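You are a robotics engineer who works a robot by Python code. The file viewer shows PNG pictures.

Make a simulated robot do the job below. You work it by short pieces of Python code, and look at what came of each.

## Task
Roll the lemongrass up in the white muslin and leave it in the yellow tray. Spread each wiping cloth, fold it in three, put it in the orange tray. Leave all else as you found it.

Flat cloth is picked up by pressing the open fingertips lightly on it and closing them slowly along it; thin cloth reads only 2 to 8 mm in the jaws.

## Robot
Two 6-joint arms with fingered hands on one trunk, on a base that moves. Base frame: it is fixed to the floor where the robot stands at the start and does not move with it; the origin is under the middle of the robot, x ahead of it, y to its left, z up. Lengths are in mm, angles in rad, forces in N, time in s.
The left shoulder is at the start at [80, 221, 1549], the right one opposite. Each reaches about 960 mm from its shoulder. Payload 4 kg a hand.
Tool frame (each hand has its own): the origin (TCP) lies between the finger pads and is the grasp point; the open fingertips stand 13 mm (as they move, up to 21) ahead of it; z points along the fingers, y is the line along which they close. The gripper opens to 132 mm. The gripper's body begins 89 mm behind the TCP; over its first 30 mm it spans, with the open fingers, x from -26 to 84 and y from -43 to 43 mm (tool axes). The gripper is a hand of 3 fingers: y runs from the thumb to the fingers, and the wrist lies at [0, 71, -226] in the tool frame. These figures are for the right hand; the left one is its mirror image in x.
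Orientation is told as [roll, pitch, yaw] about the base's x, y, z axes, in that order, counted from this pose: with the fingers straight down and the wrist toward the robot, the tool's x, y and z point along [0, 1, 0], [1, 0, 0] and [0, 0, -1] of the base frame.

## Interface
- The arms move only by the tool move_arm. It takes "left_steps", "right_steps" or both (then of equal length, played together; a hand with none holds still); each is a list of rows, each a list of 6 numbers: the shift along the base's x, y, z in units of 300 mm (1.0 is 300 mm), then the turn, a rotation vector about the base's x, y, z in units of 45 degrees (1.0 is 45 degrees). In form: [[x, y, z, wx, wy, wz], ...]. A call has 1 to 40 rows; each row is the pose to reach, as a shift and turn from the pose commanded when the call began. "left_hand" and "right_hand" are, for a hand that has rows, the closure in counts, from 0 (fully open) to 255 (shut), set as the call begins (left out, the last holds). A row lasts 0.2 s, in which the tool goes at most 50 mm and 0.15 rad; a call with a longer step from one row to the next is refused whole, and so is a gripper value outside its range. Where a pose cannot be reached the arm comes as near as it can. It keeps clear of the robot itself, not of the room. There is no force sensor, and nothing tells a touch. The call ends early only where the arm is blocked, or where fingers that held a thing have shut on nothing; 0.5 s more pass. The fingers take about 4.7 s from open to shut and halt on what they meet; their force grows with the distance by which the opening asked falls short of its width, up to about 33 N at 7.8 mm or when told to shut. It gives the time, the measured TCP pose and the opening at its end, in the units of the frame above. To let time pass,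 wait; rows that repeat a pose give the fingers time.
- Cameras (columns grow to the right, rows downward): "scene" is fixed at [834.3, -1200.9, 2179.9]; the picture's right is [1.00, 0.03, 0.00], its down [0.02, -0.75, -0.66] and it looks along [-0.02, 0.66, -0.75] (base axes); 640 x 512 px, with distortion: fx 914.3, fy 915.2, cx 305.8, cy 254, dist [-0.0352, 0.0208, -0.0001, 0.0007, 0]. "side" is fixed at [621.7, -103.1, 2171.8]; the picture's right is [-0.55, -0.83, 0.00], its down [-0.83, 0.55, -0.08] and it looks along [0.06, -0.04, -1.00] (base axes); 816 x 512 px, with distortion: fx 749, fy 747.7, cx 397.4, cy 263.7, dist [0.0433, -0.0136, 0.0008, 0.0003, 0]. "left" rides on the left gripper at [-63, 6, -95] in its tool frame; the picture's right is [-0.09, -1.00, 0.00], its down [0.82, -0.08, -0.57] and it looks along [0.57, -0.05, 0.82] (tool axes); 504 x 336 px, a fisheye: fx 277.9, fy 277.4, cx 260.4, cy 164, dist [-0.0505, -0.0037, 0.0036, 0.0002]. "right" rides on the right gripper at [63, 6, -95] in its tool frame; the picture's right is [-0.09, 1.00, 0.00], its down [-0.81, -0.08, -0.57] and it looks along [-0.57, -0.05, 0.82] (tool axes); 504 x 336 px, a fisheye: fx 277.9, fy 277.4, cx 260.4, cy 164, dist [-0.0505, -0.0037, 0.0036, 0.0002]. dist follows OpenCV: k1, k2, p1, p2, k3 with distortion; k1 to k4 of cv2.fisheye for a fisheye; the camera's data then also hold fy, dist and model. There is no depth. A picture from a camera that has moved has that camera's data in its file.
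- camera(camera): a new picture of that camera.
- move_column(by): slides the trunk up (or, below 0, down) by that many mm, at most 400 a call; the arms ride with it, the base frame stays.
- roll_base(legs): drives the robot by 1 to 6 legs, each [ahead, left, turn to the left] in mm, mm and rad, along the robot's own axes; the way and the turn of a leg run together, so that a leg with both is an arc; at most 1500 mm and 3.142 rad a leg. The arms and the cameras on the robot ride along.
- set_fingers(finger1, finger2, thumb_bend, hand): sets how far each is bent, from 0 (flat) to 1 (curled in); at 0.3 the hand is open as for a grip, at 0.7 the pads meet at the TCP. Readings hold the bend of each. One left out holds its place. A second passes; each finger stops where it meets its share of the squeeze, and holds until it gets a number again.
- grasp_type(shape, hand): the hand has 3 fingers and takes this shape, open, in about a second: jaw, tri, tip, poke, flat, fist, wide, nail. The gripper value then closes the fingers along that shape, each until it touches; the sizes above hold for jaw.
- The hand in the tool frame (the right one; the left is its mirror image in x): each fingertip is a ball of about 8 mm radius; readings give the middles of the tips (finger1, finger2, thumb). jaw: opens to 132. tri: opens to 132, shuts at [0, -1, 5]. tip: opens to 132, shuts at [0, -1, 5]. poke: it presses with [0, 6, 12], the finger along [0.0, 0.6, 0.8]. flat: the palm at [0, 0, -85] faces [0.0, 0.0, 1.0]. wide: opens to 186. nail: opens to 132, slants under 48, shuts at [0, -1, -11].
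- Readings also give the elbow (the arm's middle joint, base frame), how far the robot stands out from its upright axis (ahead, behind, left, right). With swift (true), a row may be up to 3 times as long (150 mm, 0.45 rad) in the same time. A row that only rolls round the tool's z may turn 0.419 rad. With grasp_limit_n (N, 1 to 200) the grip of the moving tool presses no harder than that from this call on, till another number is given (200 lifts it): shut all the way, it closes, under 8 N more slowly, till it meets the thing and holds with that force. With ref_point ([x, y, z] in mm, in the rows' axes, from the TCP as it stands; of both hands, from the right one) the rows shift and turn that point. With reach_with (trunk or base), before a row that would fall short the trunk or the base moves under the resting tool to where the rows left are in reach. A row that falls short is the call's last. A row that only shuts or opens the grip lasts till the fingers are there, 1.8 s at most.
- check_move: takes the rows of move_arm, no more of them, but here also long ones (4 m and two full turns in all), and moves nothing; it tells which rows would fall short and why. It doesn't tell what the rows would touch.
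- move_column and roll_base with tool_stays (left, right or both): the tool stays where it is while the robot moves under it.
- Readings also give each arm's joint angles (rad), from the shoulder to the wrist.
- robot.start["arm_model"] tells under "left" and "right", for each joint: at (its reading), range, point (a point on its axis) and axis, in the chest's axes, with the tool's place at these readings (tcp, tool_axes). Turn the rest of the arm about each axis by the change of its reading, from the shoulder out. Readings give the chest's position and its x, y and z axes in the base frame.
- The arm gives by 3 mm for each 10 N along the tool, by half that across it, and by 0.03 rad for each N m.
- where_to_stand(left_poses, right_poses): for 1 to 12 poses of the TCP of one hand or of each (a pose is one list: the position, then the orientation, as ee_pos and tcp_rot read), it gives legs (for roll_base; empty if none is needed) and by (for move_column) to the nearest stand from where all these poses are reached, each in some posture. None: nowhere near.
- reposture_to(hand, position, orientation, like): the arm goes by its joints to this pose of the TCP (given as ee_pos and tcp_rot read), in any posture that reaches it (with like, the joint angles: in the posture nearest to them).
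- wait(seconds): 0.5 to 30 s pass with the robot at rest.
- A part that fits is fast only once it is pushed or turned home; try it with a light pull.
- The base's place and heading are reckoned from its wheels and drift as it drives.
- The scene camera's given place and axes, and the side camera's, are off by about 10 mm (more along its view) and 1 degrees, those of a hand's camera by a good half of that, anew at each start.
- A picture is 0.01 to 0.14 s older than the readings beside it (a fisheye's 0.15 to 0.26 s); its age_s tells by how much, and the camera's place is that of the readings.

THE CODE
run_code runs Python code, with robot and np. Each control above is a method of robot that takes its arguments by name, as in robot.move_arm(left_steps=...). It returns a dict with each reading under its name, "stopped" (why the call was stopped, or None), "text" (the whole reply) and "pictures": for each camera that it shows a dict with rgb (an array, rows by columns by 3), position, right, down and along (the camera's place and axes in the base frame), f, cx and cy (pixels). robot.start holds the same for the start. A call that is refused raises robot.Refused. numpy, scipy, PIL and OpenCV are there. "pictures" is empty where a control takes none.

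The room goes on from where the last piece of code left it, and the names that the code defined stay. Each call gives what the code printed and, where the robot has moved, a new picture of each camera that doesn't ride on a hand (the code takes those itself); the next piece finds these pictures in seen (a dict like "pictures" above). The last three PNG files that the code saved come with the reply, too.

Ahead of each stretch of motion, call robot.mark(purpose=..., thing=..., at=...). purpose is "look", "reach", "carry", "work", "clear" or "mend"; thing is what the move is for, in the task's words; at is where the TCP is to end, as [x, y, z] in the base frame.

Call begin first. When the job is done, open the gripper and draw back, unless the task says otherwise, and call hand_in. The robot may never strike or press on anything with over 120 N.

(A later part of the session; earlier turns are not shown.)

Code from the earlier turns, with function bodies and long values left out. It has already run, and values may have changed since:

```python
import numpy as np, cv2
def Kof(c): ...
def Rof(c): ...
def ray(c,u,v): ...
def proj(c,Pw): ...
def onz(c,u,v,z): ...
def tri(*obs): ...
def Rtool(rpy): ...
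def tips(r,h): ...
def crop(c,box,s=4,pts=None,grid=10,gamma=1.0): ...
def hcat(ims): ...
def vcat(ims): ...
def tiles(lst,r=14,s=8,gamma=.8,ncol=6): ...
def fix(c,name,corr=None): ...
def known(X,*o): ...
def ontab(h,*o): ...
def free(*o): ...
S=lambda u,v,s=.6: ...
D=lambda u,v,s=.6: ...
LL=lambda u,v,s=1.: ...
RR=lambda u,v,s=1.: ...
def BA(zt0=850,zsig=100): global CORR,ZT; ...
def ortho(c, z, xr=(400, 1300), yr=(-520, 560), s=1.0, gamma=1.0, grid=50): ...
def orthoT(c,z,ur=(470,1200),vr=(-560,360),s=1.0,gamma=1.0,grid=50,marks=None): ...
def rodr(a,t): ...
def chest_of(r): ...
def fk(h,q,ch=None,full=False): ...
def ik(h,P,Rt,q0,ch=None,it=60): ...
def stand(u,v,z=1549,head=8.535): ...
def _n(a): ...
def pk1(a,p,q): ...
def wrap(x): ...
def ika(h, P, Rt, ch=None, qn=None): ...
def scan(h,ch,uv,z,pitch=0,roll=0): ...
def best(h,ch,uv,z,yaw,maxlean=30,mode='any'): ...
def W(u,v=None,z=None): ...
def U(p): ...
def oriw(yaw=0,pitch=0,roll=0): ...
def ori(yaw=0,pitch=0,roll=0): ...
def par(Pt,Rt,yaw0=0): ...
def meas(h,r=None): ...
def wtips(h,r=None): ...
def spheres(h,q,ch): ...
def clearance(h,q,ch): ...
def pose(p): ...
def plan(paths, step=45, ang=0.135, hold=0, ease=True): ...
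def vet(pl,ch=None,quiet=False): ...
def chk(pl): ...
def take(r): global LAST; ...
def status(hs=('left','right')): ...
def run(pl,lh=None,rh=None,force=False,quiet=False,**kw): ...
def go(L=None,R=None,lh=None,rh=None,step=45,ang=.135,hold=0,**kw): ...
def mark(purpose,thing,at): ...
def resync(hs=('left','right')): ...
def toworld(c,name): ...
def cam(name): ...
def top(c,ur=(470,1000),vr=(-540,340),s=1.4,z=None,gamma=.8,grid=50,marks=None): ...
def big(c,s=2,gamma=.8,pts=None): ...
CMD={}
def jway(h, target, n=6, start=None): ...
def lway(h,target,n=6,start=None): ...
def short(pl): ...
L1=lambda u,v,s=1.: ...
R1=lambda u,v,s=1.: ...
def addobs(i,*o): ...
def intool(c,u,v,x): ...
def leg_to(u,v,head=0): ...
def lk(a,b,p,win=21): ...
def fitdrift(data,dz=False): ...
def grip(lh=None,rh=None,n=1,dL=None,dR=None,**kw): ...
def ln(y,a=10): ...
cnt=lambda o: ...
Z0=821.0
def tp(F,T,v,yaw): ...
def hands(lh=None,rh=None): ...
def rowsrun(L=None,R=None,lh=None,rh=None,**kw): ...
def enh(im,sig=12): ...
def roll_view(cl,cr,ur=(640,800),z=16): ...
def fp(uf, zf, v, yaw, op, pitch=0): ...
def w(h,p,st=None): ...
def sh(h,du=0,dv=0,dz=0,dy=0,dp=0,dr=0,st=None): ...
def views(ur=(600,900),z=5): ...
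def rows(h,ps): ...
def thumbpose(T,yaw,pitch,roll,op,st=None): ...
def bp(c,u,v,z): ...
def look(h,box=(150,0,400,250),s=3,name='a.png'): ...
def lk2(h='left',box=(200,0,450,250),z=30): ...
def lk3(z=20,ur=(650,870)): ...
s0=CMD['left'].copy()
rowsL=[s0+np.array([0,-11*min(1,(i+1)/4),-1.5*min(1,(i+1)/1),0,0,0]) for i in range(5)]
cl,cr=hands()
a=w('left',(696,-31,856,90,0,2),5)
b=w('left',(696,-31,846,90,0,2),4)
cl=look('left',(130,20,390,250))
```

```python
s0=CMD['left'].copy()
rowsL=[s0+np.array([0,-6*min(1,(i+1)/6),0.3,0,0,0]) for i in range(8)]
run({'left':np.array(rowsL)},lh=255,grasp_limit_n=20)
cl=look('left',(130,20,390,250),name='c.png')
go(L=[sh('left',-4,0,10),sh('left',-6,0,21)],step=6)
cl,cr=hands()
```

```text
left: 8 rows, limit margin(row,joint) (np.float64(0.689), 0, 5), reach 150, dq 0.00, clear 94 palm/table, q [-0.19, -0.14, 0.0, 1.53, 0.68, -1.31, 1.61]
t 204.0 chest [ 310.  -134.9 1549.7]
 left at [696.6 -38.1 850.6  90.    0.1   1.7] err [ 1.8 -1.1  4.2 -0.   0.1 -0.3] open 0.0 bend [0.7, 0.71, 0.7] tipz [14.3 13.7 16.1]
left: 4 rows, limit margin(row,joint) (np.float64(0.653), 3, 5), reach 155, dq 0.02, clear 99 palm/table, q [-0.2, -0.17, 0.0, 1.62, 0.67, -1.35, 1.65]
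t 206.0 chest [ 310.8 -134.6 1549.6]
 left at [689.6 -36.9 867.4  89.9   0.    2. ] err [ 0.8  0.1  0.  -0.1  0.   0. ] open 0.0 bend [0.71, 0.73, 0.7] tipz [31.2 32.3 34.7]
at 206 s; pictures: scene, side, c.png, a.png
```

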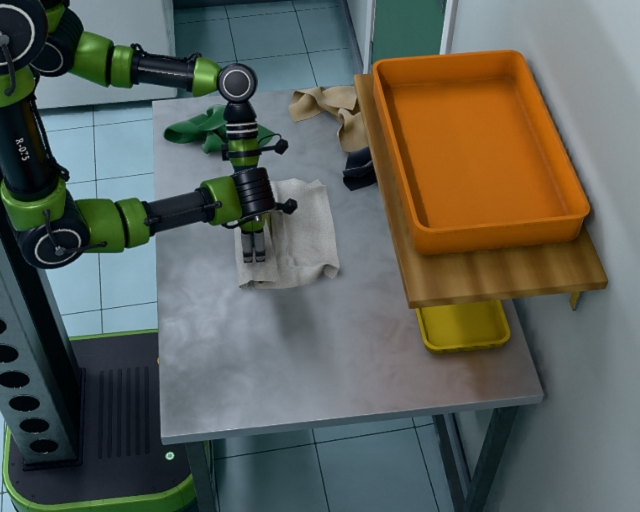

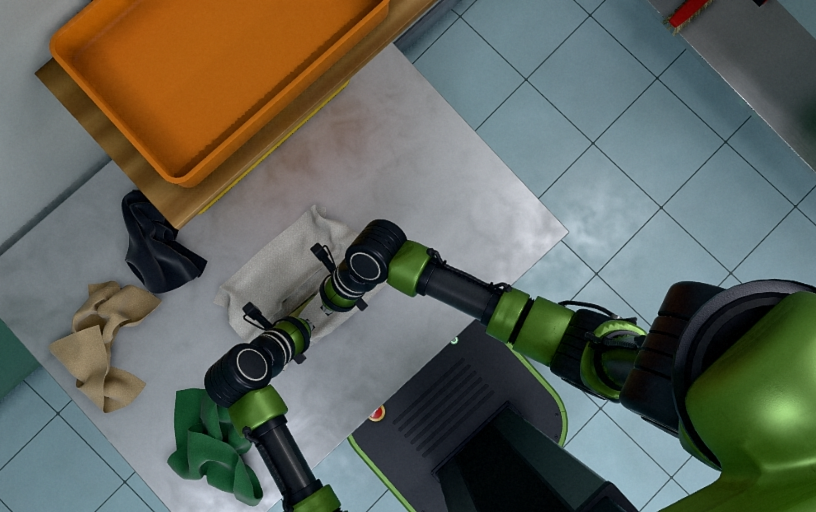

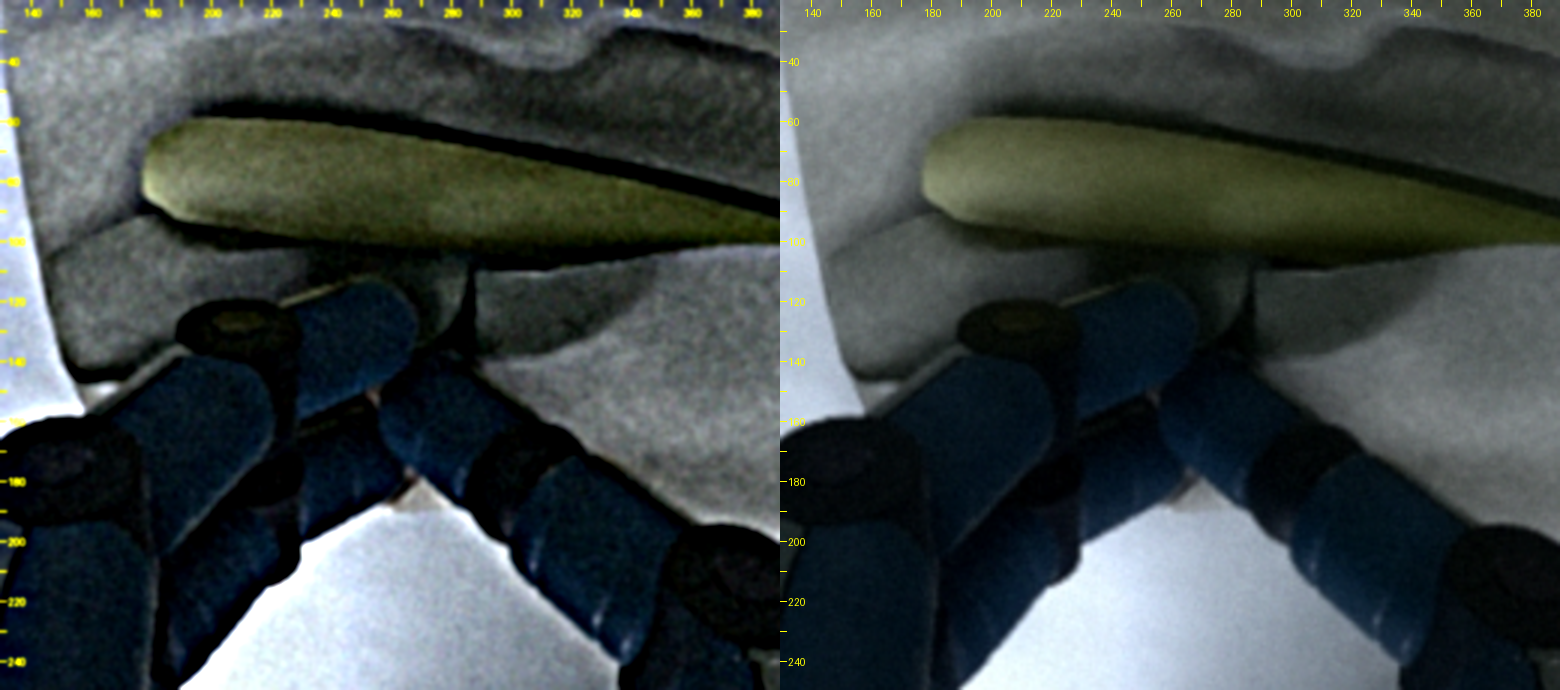

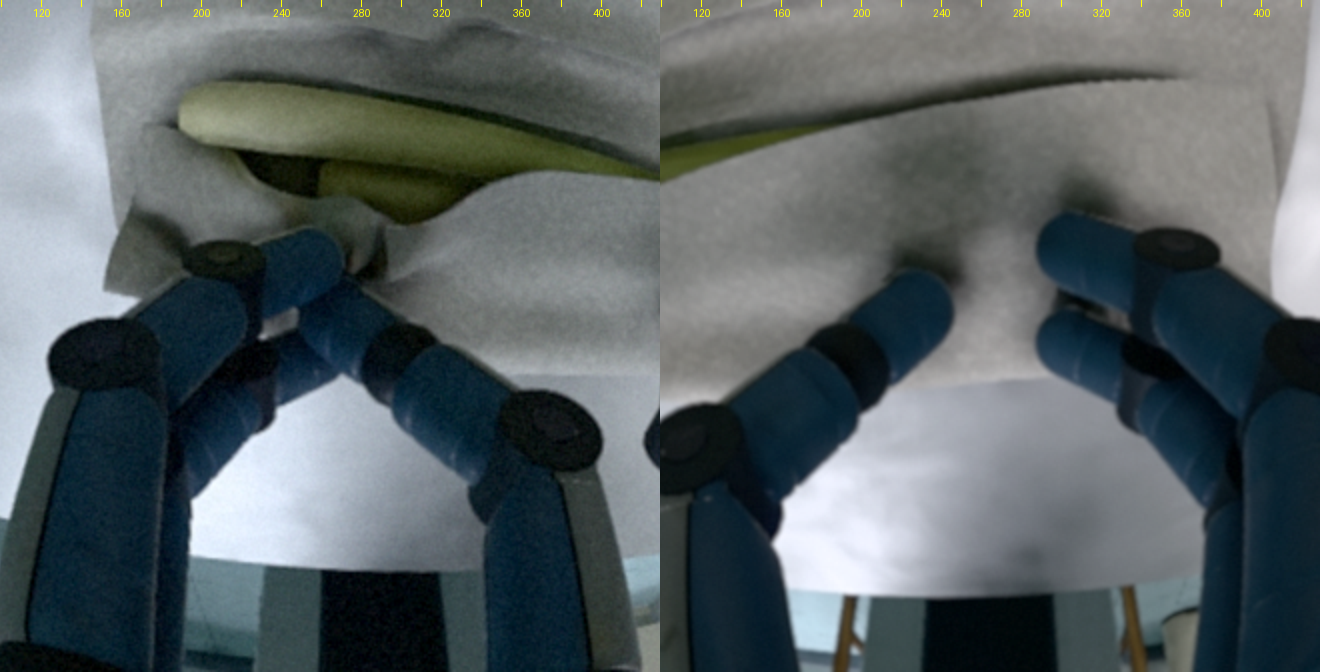

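```python
a=sh('left',4,3,7);b=sh('left',20,9,4);c=sh('left',26,10,-6)
mark('mend','white muslin',c)
go(L=[a,b,c],step=7)
cl,cr=hands();roll_view(cl,cr,(630,800),20)
```

```text
left: 6 rows, limit margin(row,joint) (np.float64(0.618), 3, 5), reach 153, dq 0.03, clear 109 palm/table, q [-0.15, -0.11, 0.0, 1.54, 0.67, -1.37, 1.61]
t 208.1 chest [ 311.1 -134.5 1549.6]
 left at [715.1 -27.2 861.8  90.    0.    1.9] err [ 0.3 -0.2  0.4 -0.   0.  -0.1] open 0.0 bend [0.71, 0.73, 0.7] tipz [25.6 26.7 29.1]
at 209 s; pictures: scene, side, a.png, b.png, c.png
```

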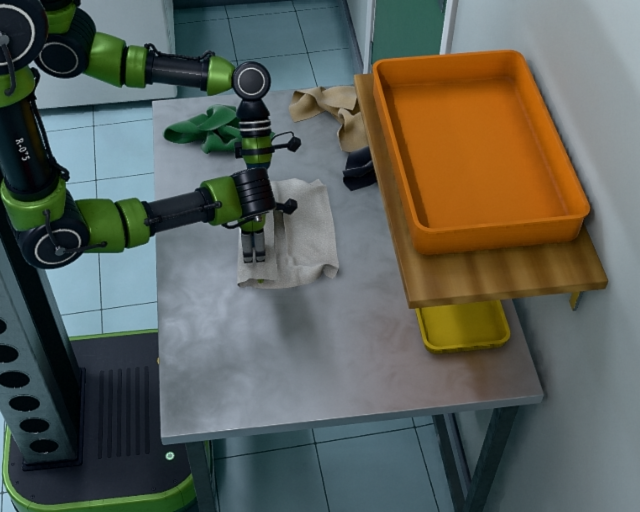

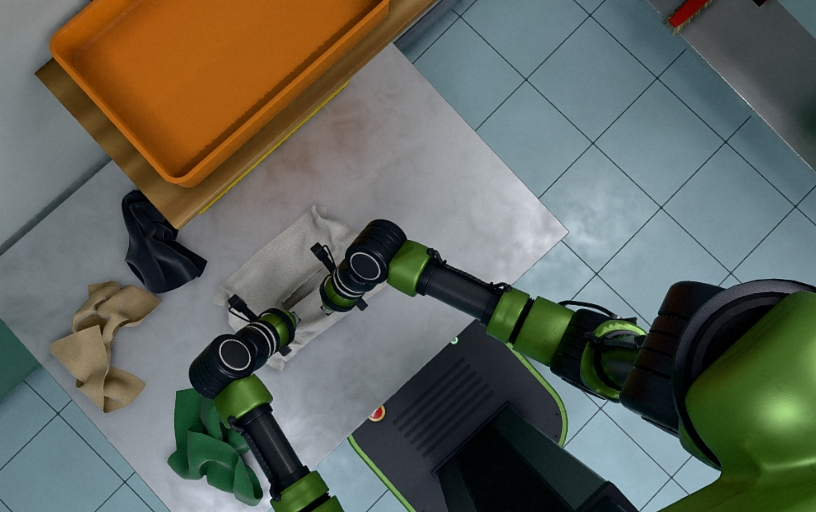

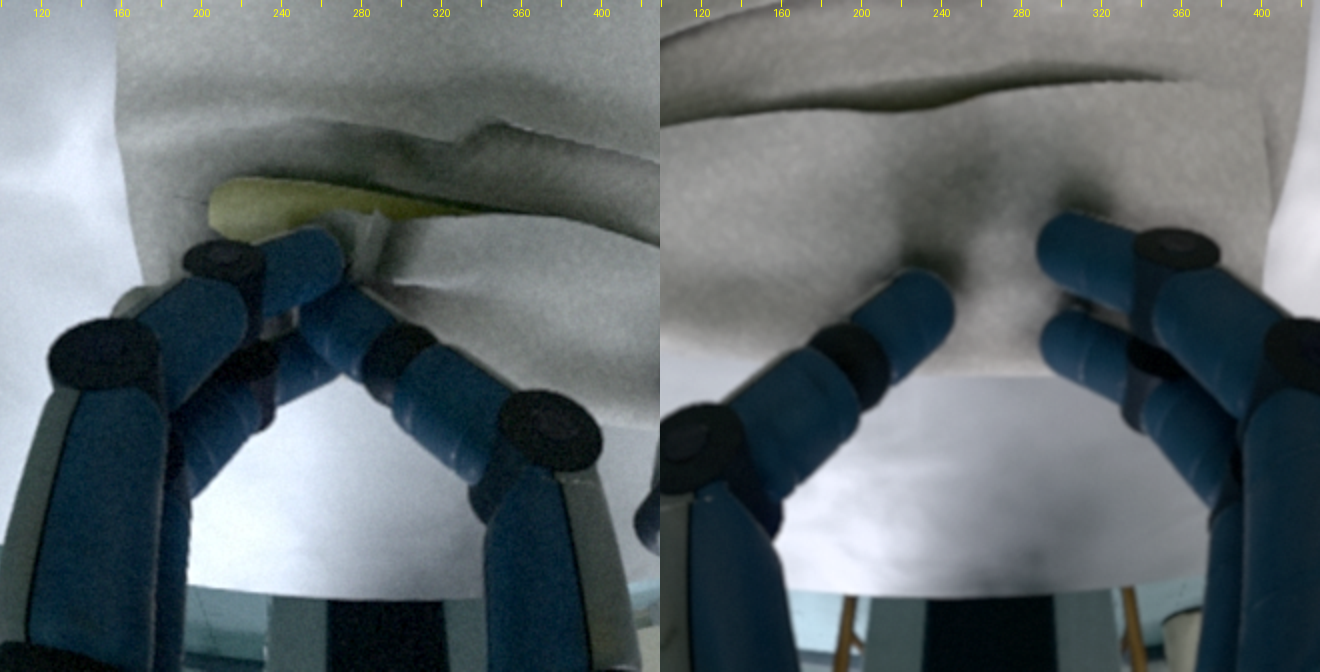

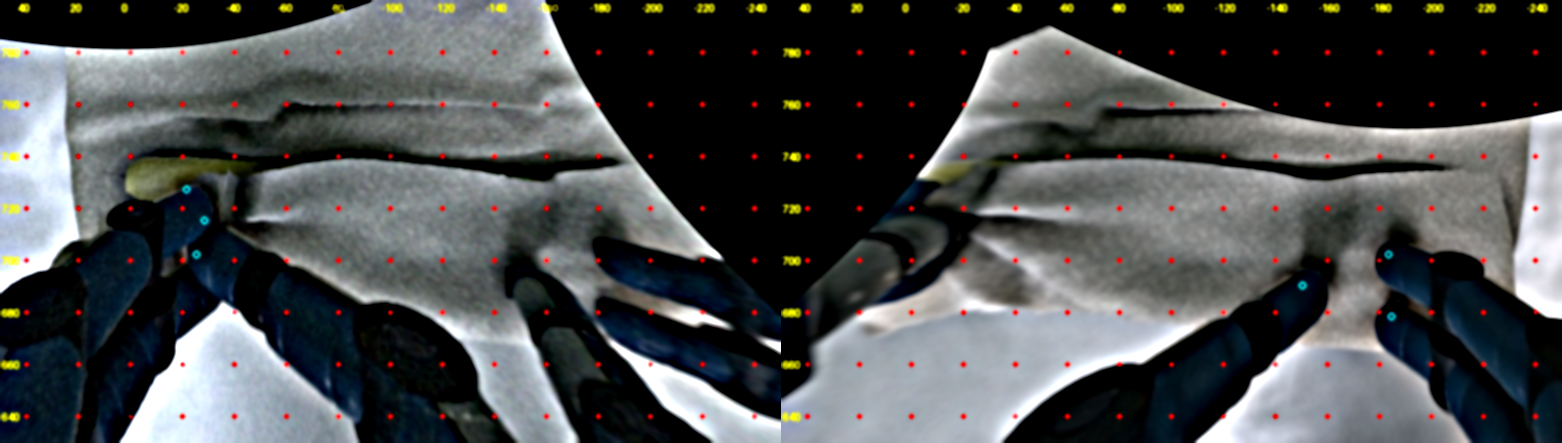

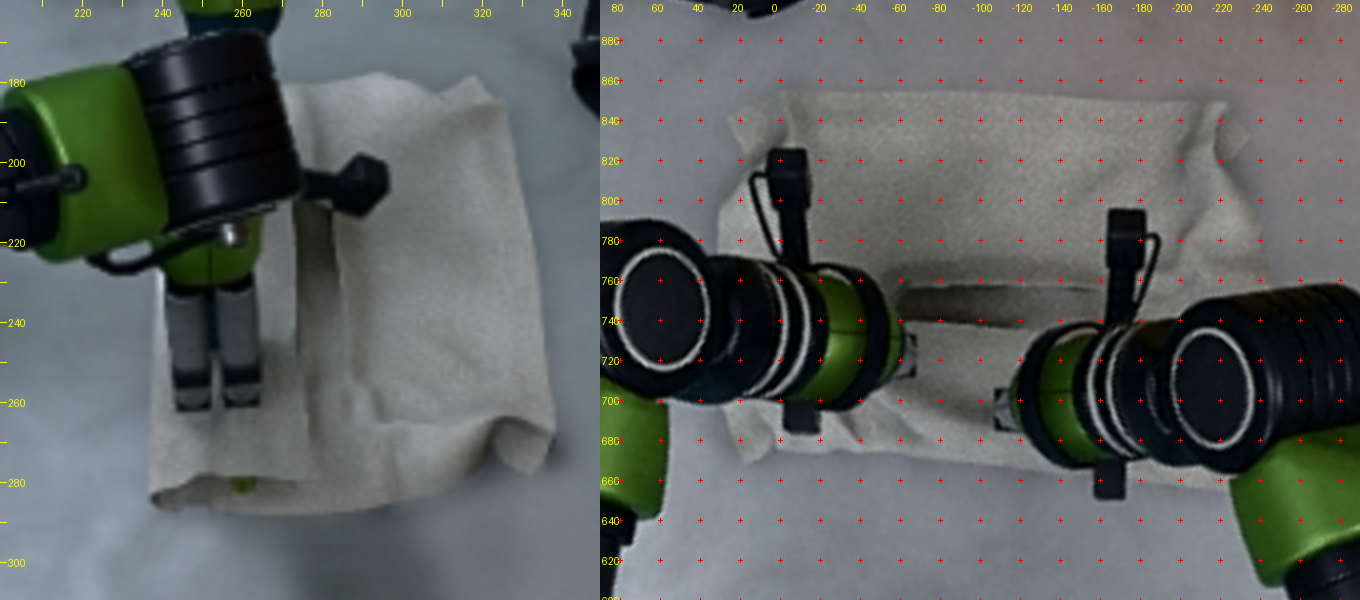

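```python
s0=CMD['left'].copy();r0=CMD['right'].copy()
mark('mend','white muslin',sh('left',9,20,-5))
go(L=[sh('left',9,1,-5)],step=6,quiet=True)
s0=CMD['left'].copy()
rowsL=[s0+np.array([0,20*min(1,(i+1)/6),0,0,0,0]) for i in range(6)]
run({'left':np.array(rowsL)},lh=cnt(34),quiet=True)
tL=w('left',(842,2,868,91,2,0));tR=w('right',(843,-212,868,-90,4,0))
mark('reach','white muslin',tL)
go(L=[sh('left',2,1,22),(790,0,888,90,2,0),tL],R=[sh('right',2,-2,26),(775,-195,888,-90,4,0),tR],rh=cnt(34))
cl,cr=hands();roll_view(cl,cr,(640,880),8)
```

```text
left: 5 rows, limit margin(row,joint) (np.float64(0.543), 1, 5), reach 83, dq 0.15, clear 78 wrist/shelf, q [-0.03, 0.21, 0.0, 1.18, 0.71, -1.38, 1.47]
right: 5 rows, limit margin(row,joint) (np.float64(0.696), 3, 5), reach 83, dq 0.18, clear 21 wrist/shelf, q [-0.16, 0.21, 0.0, 1.18, 0.71, -1.28, 1.53]
arm-arm 76
t 214.7 chest [ 313.1 -134.5 1549.6]
 left at [841.8   1.9 867.7  90.9   1.8   0. ] err [ 1.  -0.1 -0.4 -0.1 -0.2  0. ] open 35.2 bend [0.6, 0.6, 0.59] tipz [33.7 32.1 33.7]
 right at [ 843.8 -211.6  867.7  -90.     3.9   -0.1] err [ 1.8  0.4 -1.6 -0.  -0.1 -0.1] open 33.8 bend [0.6, 0.59, 0.6] tipz [33.4 31.7 34.6]
at 215 s; pictures: scene, side, a.png, b.png, c.png
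```

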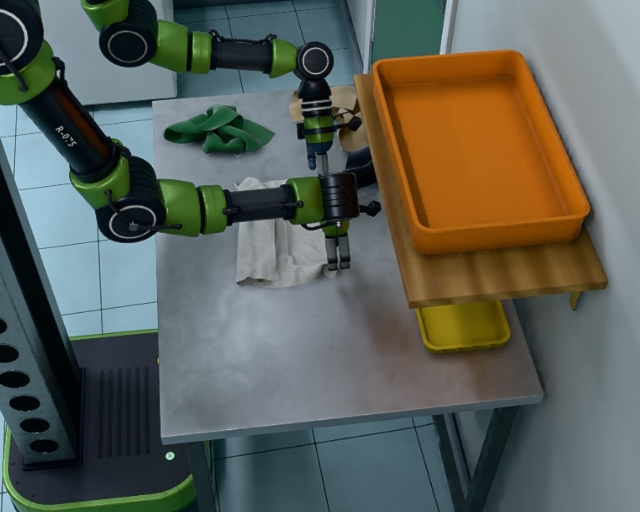

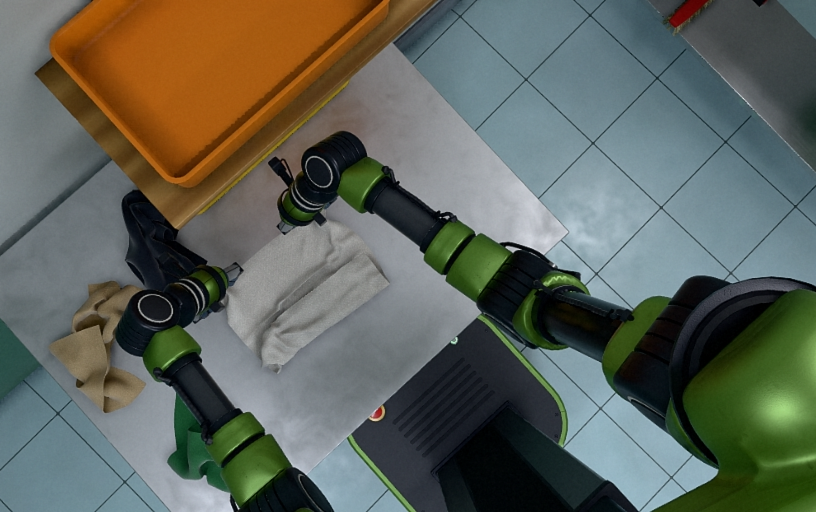

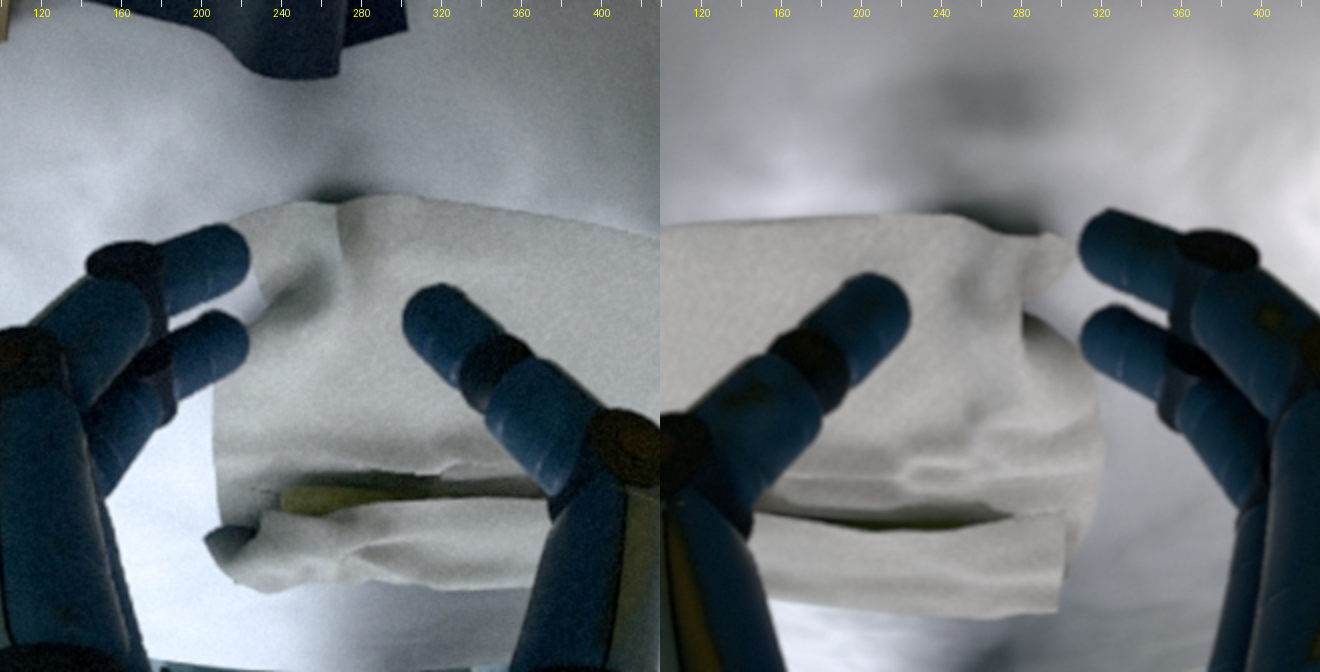

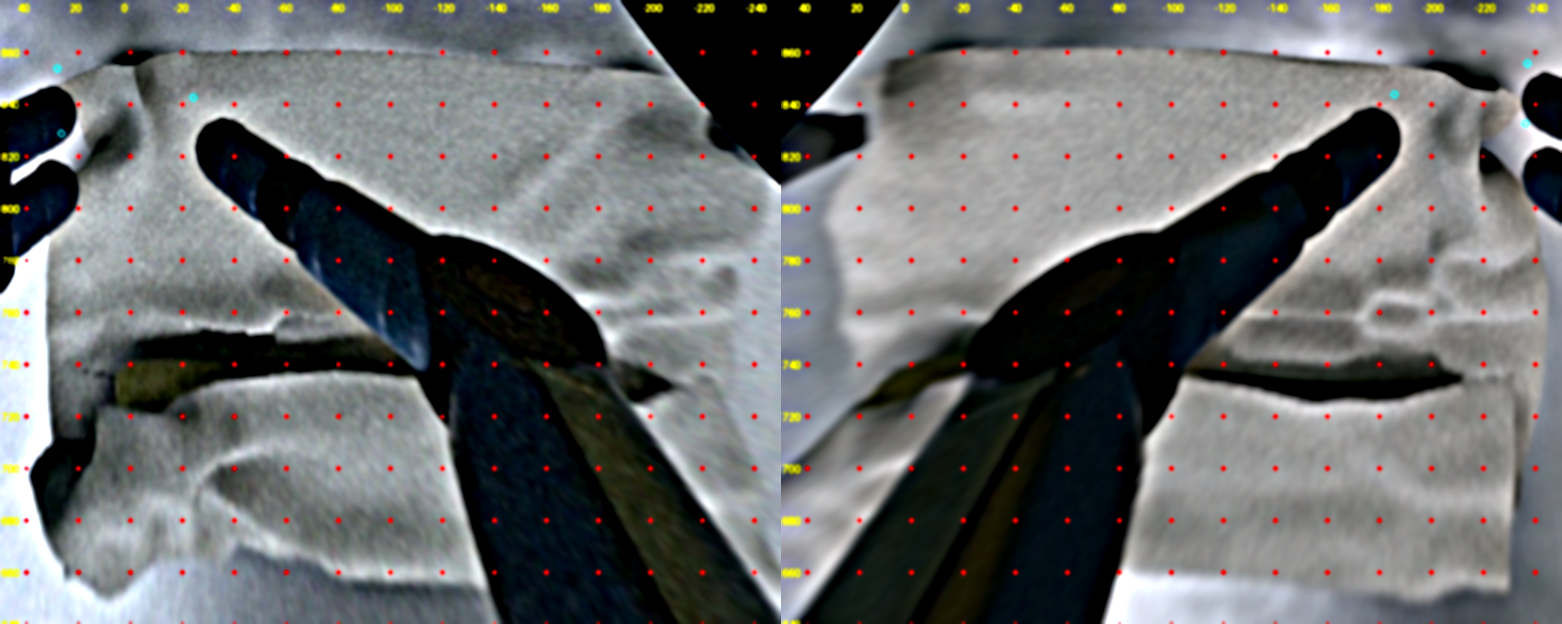

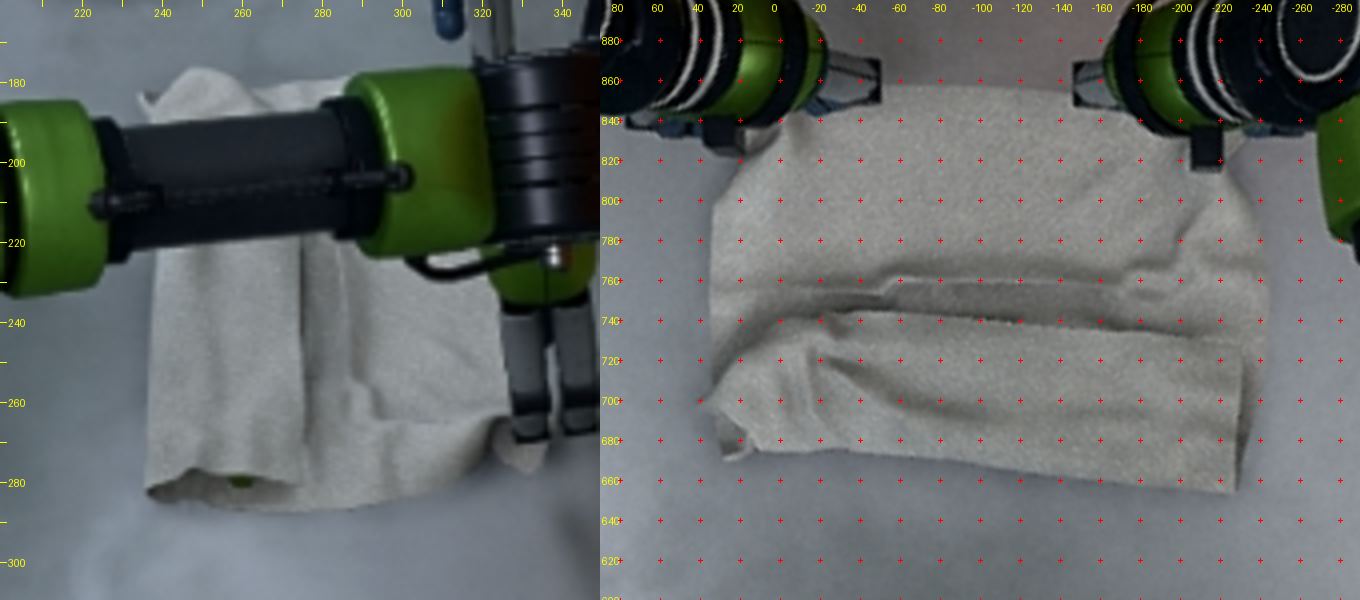

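```python
a=(847,1,833.4,91,0,0);b=(842.5,-211,834.8,-91,1,0)
mark('reach','white muslin',a)
go(L=[(847,1,842,91,0,0,20),a+(5,)],R=[(842.5,-211,843,-91,1,0),b])
sL=CMD['left'].copy();sR=CMD['right'].copy()
run({'left':np.array([sL+np.array([0,-5*min(1,(i+1)/6),0,0,0,0]) for i in range(7)]),'right':np.array([sR+np.array([0,5*min(1,(i+1)/6),0,0,0,0]) for i in range(7)])},255,255,grasp_limit_n=20)
mark('work','white muslin',(800,-4,880))
go(L=[sh('left',-8,0,14),(805,-4,876,91,10,0)],R=[sh('right',-8,0,14),(799,-206,877,-91,10,0)],step=16)
cl,cr,cs,cc=lk3(10,(640,880))
```

```text
left: 4 rows, limit margin(row,joint) (np.float64(0.656), 0, 5), reach 50, dq 0.08, clear 77 wrist/shelf, q [-0.03, 0.29, 0.0, 0.96, 0.73, -1.3, 1.4]
right: 4 rows, limit margin(row,joint) (np.float64(0.749), 0, 5), reach 52, dq 0.07, clear 20 wrist/shelf, q [-0.16, 0.29, 0.0, 0.97, 0.74, -1.21, 1.49]
arm-arm 118
t 215.8 chest [ 312.3 -134.5 1549.8]
 left at [848.5   1.1 834.8  90.9  -0.1  -0.2] err [ 1.5  0.1  1.4 -0.1 -0.1 -0.2] open 35.2 bend [0.6, 0.6, 0.59] tipz [ 0.3 -0.4  0.9]
 right at [ 844.4 -210.8  835.4  -91.     0.9    0.2] err [ 1.9  0.2  0.6 -0.  -0.1  0.2] open 33.8 bend [0.6, 0.59, 0.6] tipz [ 0.3 -0.1  2.4]
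left: 7 rows, limit margin(row,joint) (np.float64(0.713), 0, 5), reach 49, dq 0.00, clear 80 wrist/shelf, q [-0.04, 0.3, 0.0, 0.95, 0.73, -1.29, 1.41]
right: 7 rows, limit margin(row,joint) (np.float64(0.802), 0, 5), reach 50, dq 0.00, clear 31 wrist/shelf, q [-0.17, 0.29, 0.0, 0.96, 0.74, -1.2, 1.49]
arm-arm 108
t 220.3 chest [ 313.6 -134.5 1549.6]
 left at [847.9  -3.9 833.2  90.9  -0.2  -0.2] err [ 0.9  0.1 -0.2 -0.1 -0.2 -0.2] open 5.5 bend [0.76, 0.75, 0.63] tipz [1.7 1.2 1.7]
 right at [ 844.2 -206.1  833.9  -91.     0.8   -0.1] err [ 1.7 -0.1 -0.9 -0.  -0.2 -0.1] open 3.7 bend [0.76, 0.74, 0.65] tipz [2.4 0.8 2.1]
left: 4 rows, limit margin(row,joint) (np.float64(0.643), 1, 5), reach 65, dq 0.13, clear 76 wrist/shelf, q [-0.05, 0.01, 0.0, 1.45, 0.72, -1.3, 1.44]
right: 4 rows, limit margin(row,joint) (np.float64(0.737), 1, 5), reach 66, dq 0.13, clear 28 wrist/shelf, q [-0.21, 0.02, 0.0, 1.44, 0.7, -1.21, 1.56]
arm-arm 108
t 221.7 chest [ 311.4 -134.6 1549.6]
 left at [805.6  -4.2 876.3  90.9   9.9  -0.2] err [ 0.6 -0.2  0.3 -0.1 -0.1 -0.2] open 5.5 bend [0.76, 0.75, 0.63] tipz [46.8 42.2 44.9]
 right at [ 800.1 -206.3  875.7  -91.     9.9   -0.2] err [ 1.1 -0.3 -1.3 -0.  -0.1 -0.2] open 3.5 bend [0.76, 0.74, 0.65] tipz [46.1 40.6 43.9]
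at 222 s; pictures: scene, side, a.png, b.png
```

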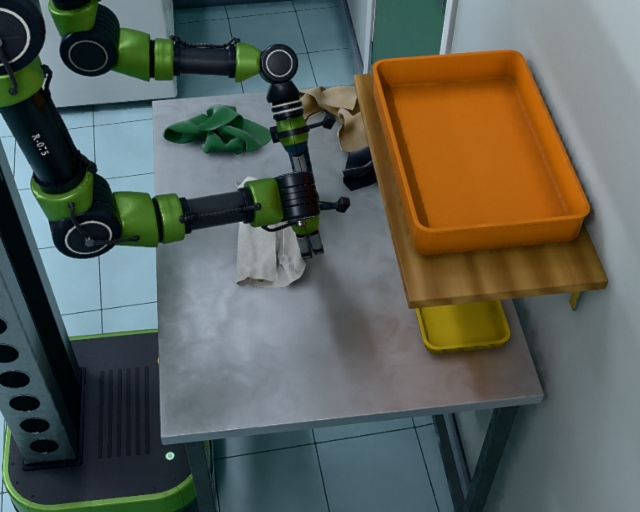

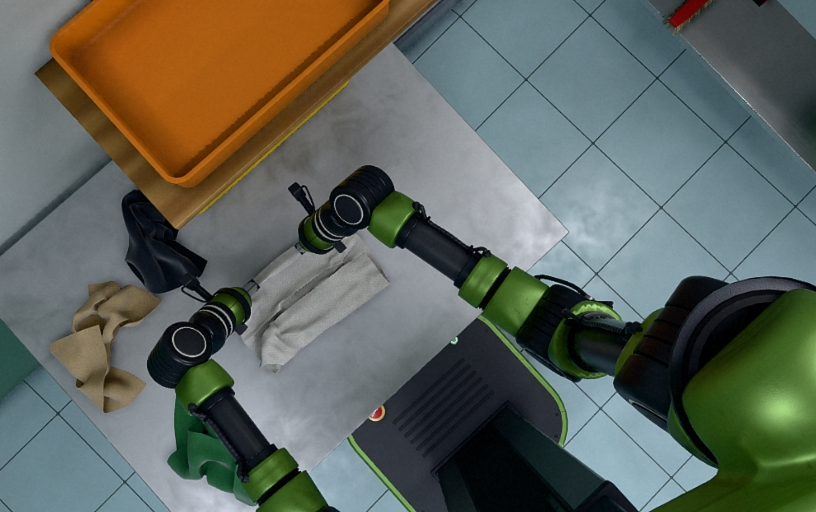

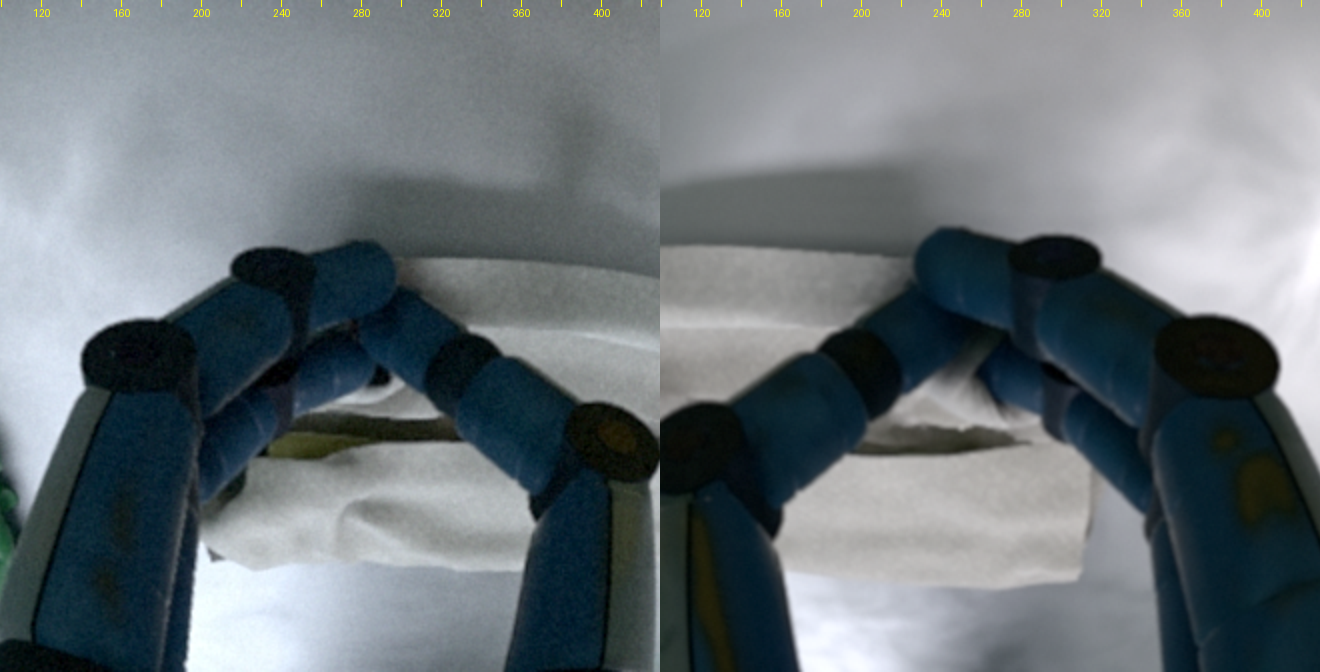

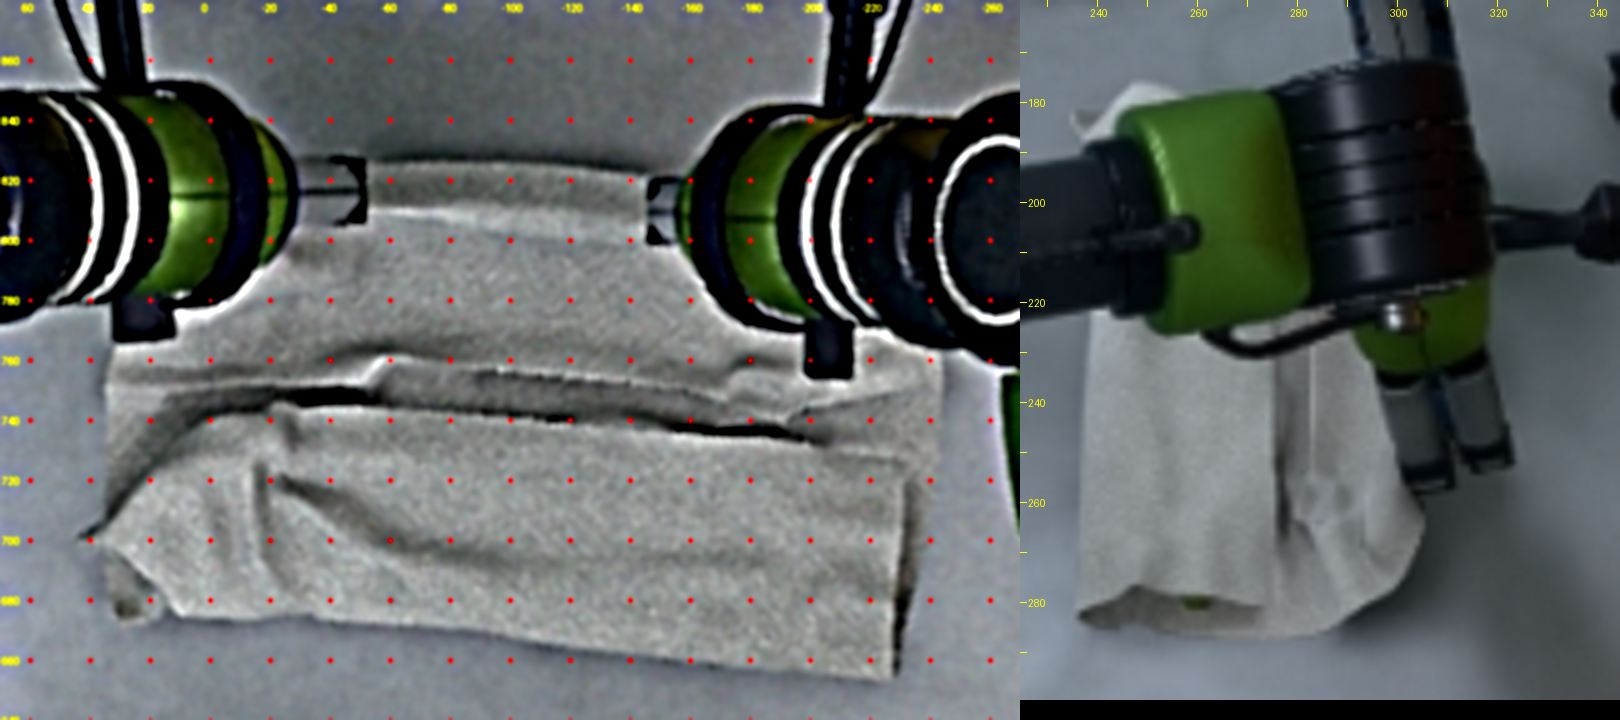

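```python
mark('work','white muslin',(762,-4,Z0+108))
go(L=[(780,-4,Z0+88,91,17,0),(762,-3,Z0+110,91,22,0)],R=[(773,-206,Z0+89,-91,17,0),(753,-207,Z0+111,-91,22,0)],step=16)
cl,cr,cs,cc=lk3(10,(640,880))
```

```text
left: 5 rows, limit margin(row,joint) (np.float64(0.712), 0, 5), reach 150, dq 0.08, clear 128 cam/shelf, q [-0.06, -0.24, 0.0, 1.81, 0.72, -1.23, 1.38]
right: 5 rows, limit margin(row,joint) (np.float64(0.755), 4, 3), reach 149, dq 0.08, clear 104 wrist/shelf, q [-0.27, -0.24, 0.0, 1.81, 0.65, -1.1, 1.55]
arm-arm 108
t 223.5 chest [ 310.9 -134.6 1549.6]
 left at [762.5  -3.1 931.5  91.   21.9   0.1] err [ 0.5 -0.1  0.5 -0.  -0.1  0.1] open 5.5 bend [0.76, 0.75, 0.63] tipz [104.4  95.2 100.2]
 right at [ 754.5 -207.2  931.2  -91.    22.    -0.2] err [ 1.5 -0.2 -0.8 -0.   0.  -0.2] open 3.5 bend [0.76, 0.74, 0.65] tipz [104.2  93.8  99.4]
at 224 s; pictures: scene, side, a.png, b.png
```

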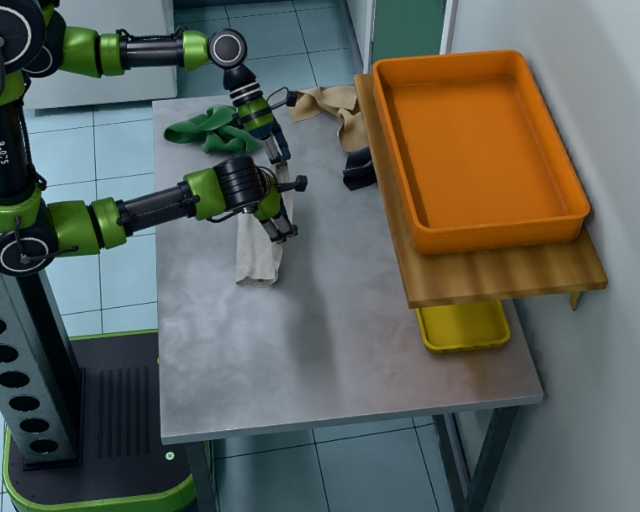

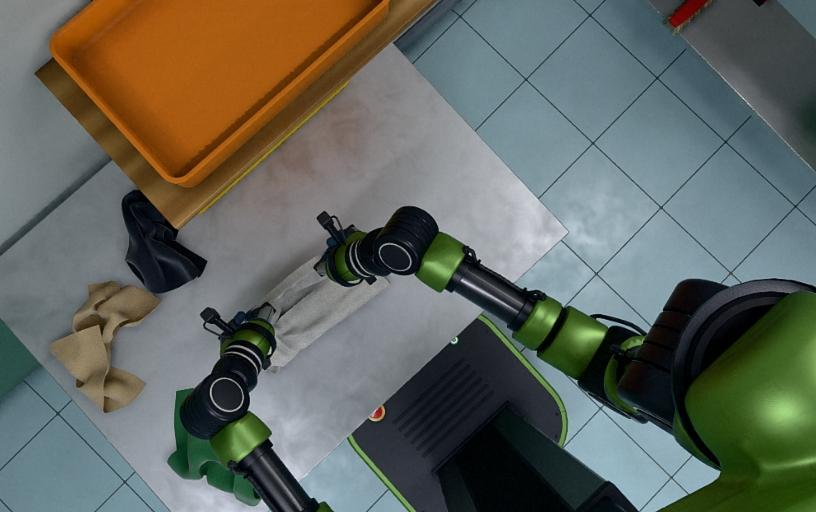

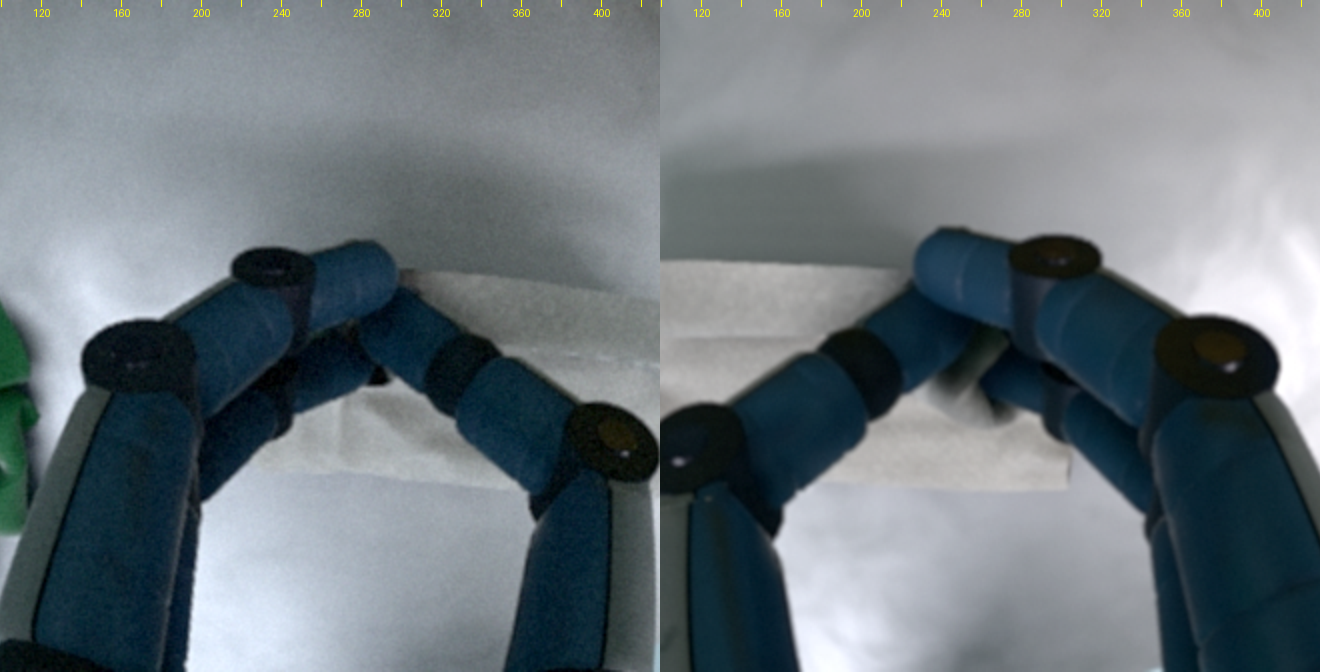

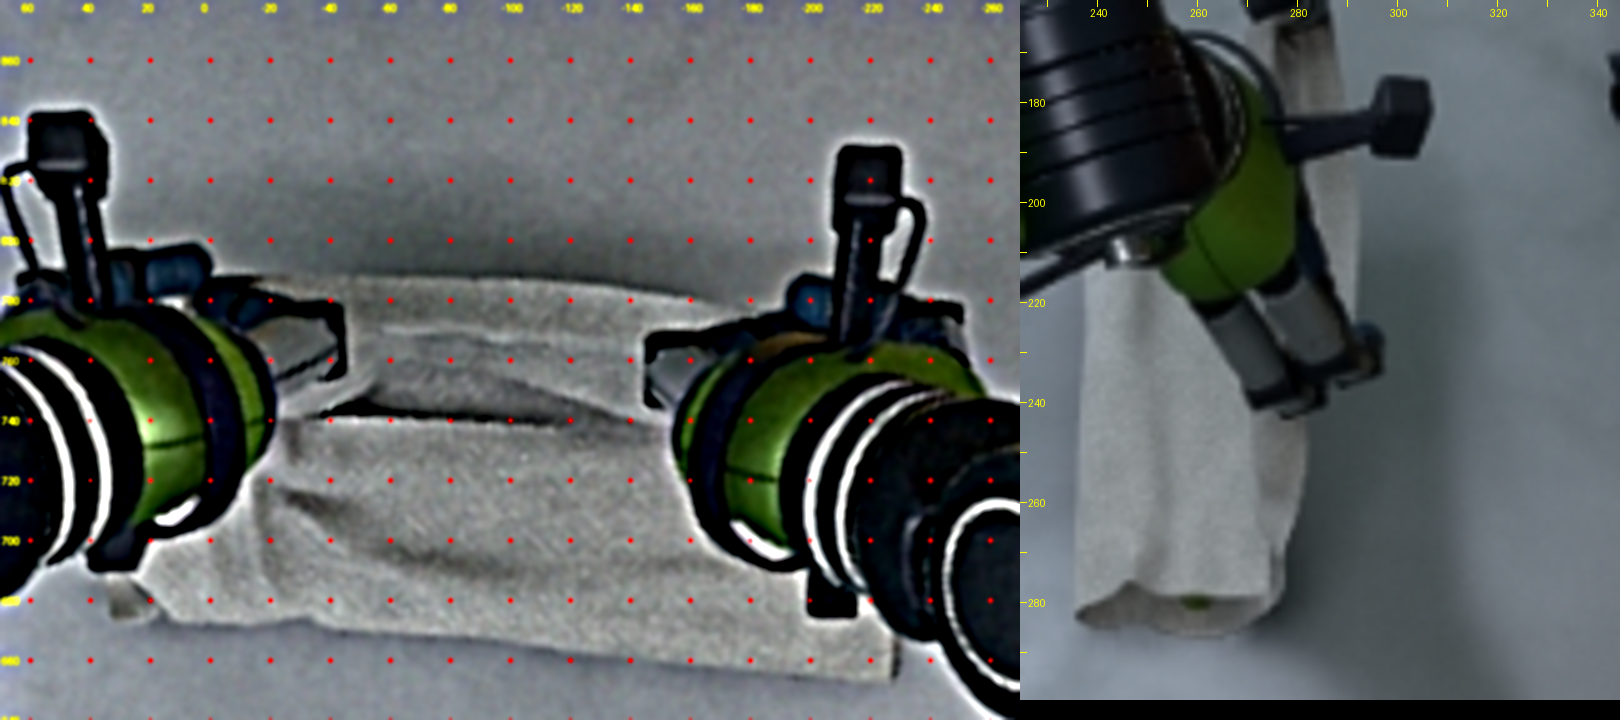

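```python
L=[(732,-3,Z0+111,91,24,0),(690,-3,Z0+99,90,24,0),(657,-3,Z0+68,89,24,0),(641,-3,Z0+34,88,24,0)]
R=[(722,-207,Z0+111,-91,24,0),(678,-207,Z0+98,-92,24,0),(644,-207,Z0+66,-93,24,0),(628,-207,Z0+33,-93,24,0)]
pl=plan({'left':L,'right':R},step=18);ok=vet(pl)
if ok and not short(pl):
    mark('work','white muslin',L[-1]);run(pl)
    cl,cr,cs,cc=lk3(15,(580,800))
```

```text
left: 10 rows, limit margin(row,joint) (np.float64(0.644), 8, 1), reach 206, dq 0.05, clear 93 palm/table, q [-0.11, -0.51, 0.0, 1.76, 0.82, -0.97, 1.12]
right: 10 rows, limit margin(row,joint) (np.float64(0.649), 8, 1), reach 202, dq 0.05, clear 92 palm/table, q [-0.49, -0.5, 0.0, 1.75, 0.73, -0.66, 1.5]
arm-arm 110
left: 10 rows, limit margin(row,joint) (np.float64(0.644), 8, 1), reach 206, dq 0.05, clear 93 palm/table, q [-0.11, -0.51, 0.0, 1.76, 0.82, -0.97, 1.12]
right: 10 rows, limit margin(row,joint) (np.float64(0.649), 8, 1), reach 202, dq 0.05, clear 92 palm/table, q [-0.49, -0.5, 0.0, 1.75, 0.73, -0.66, 1.5]
arm-arm 110
t 227.9 chest [ 310.  -134.8 1549.6]
 left at [641.7  -3.4 854.5  88.3  23.9  -0.2] err [ 0.7 -0.4 -0.5  0.3 -0.1 -0.2] open 5.5 bend [0.76, 0.75, 0.63] tipz [27.7 17.8 23. ]
 right at [ 629.6 -207.1  853.3  -92.8   24.     0.1] err [ 1.6 -0.1 -0.7  0.2  0.   0.1] open 3.5 bend [0.76, 0.74, 0.65] tipz [26.8 15.6 21.8]
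at 229 s; pictures: scene, side, a.png, b.png
```

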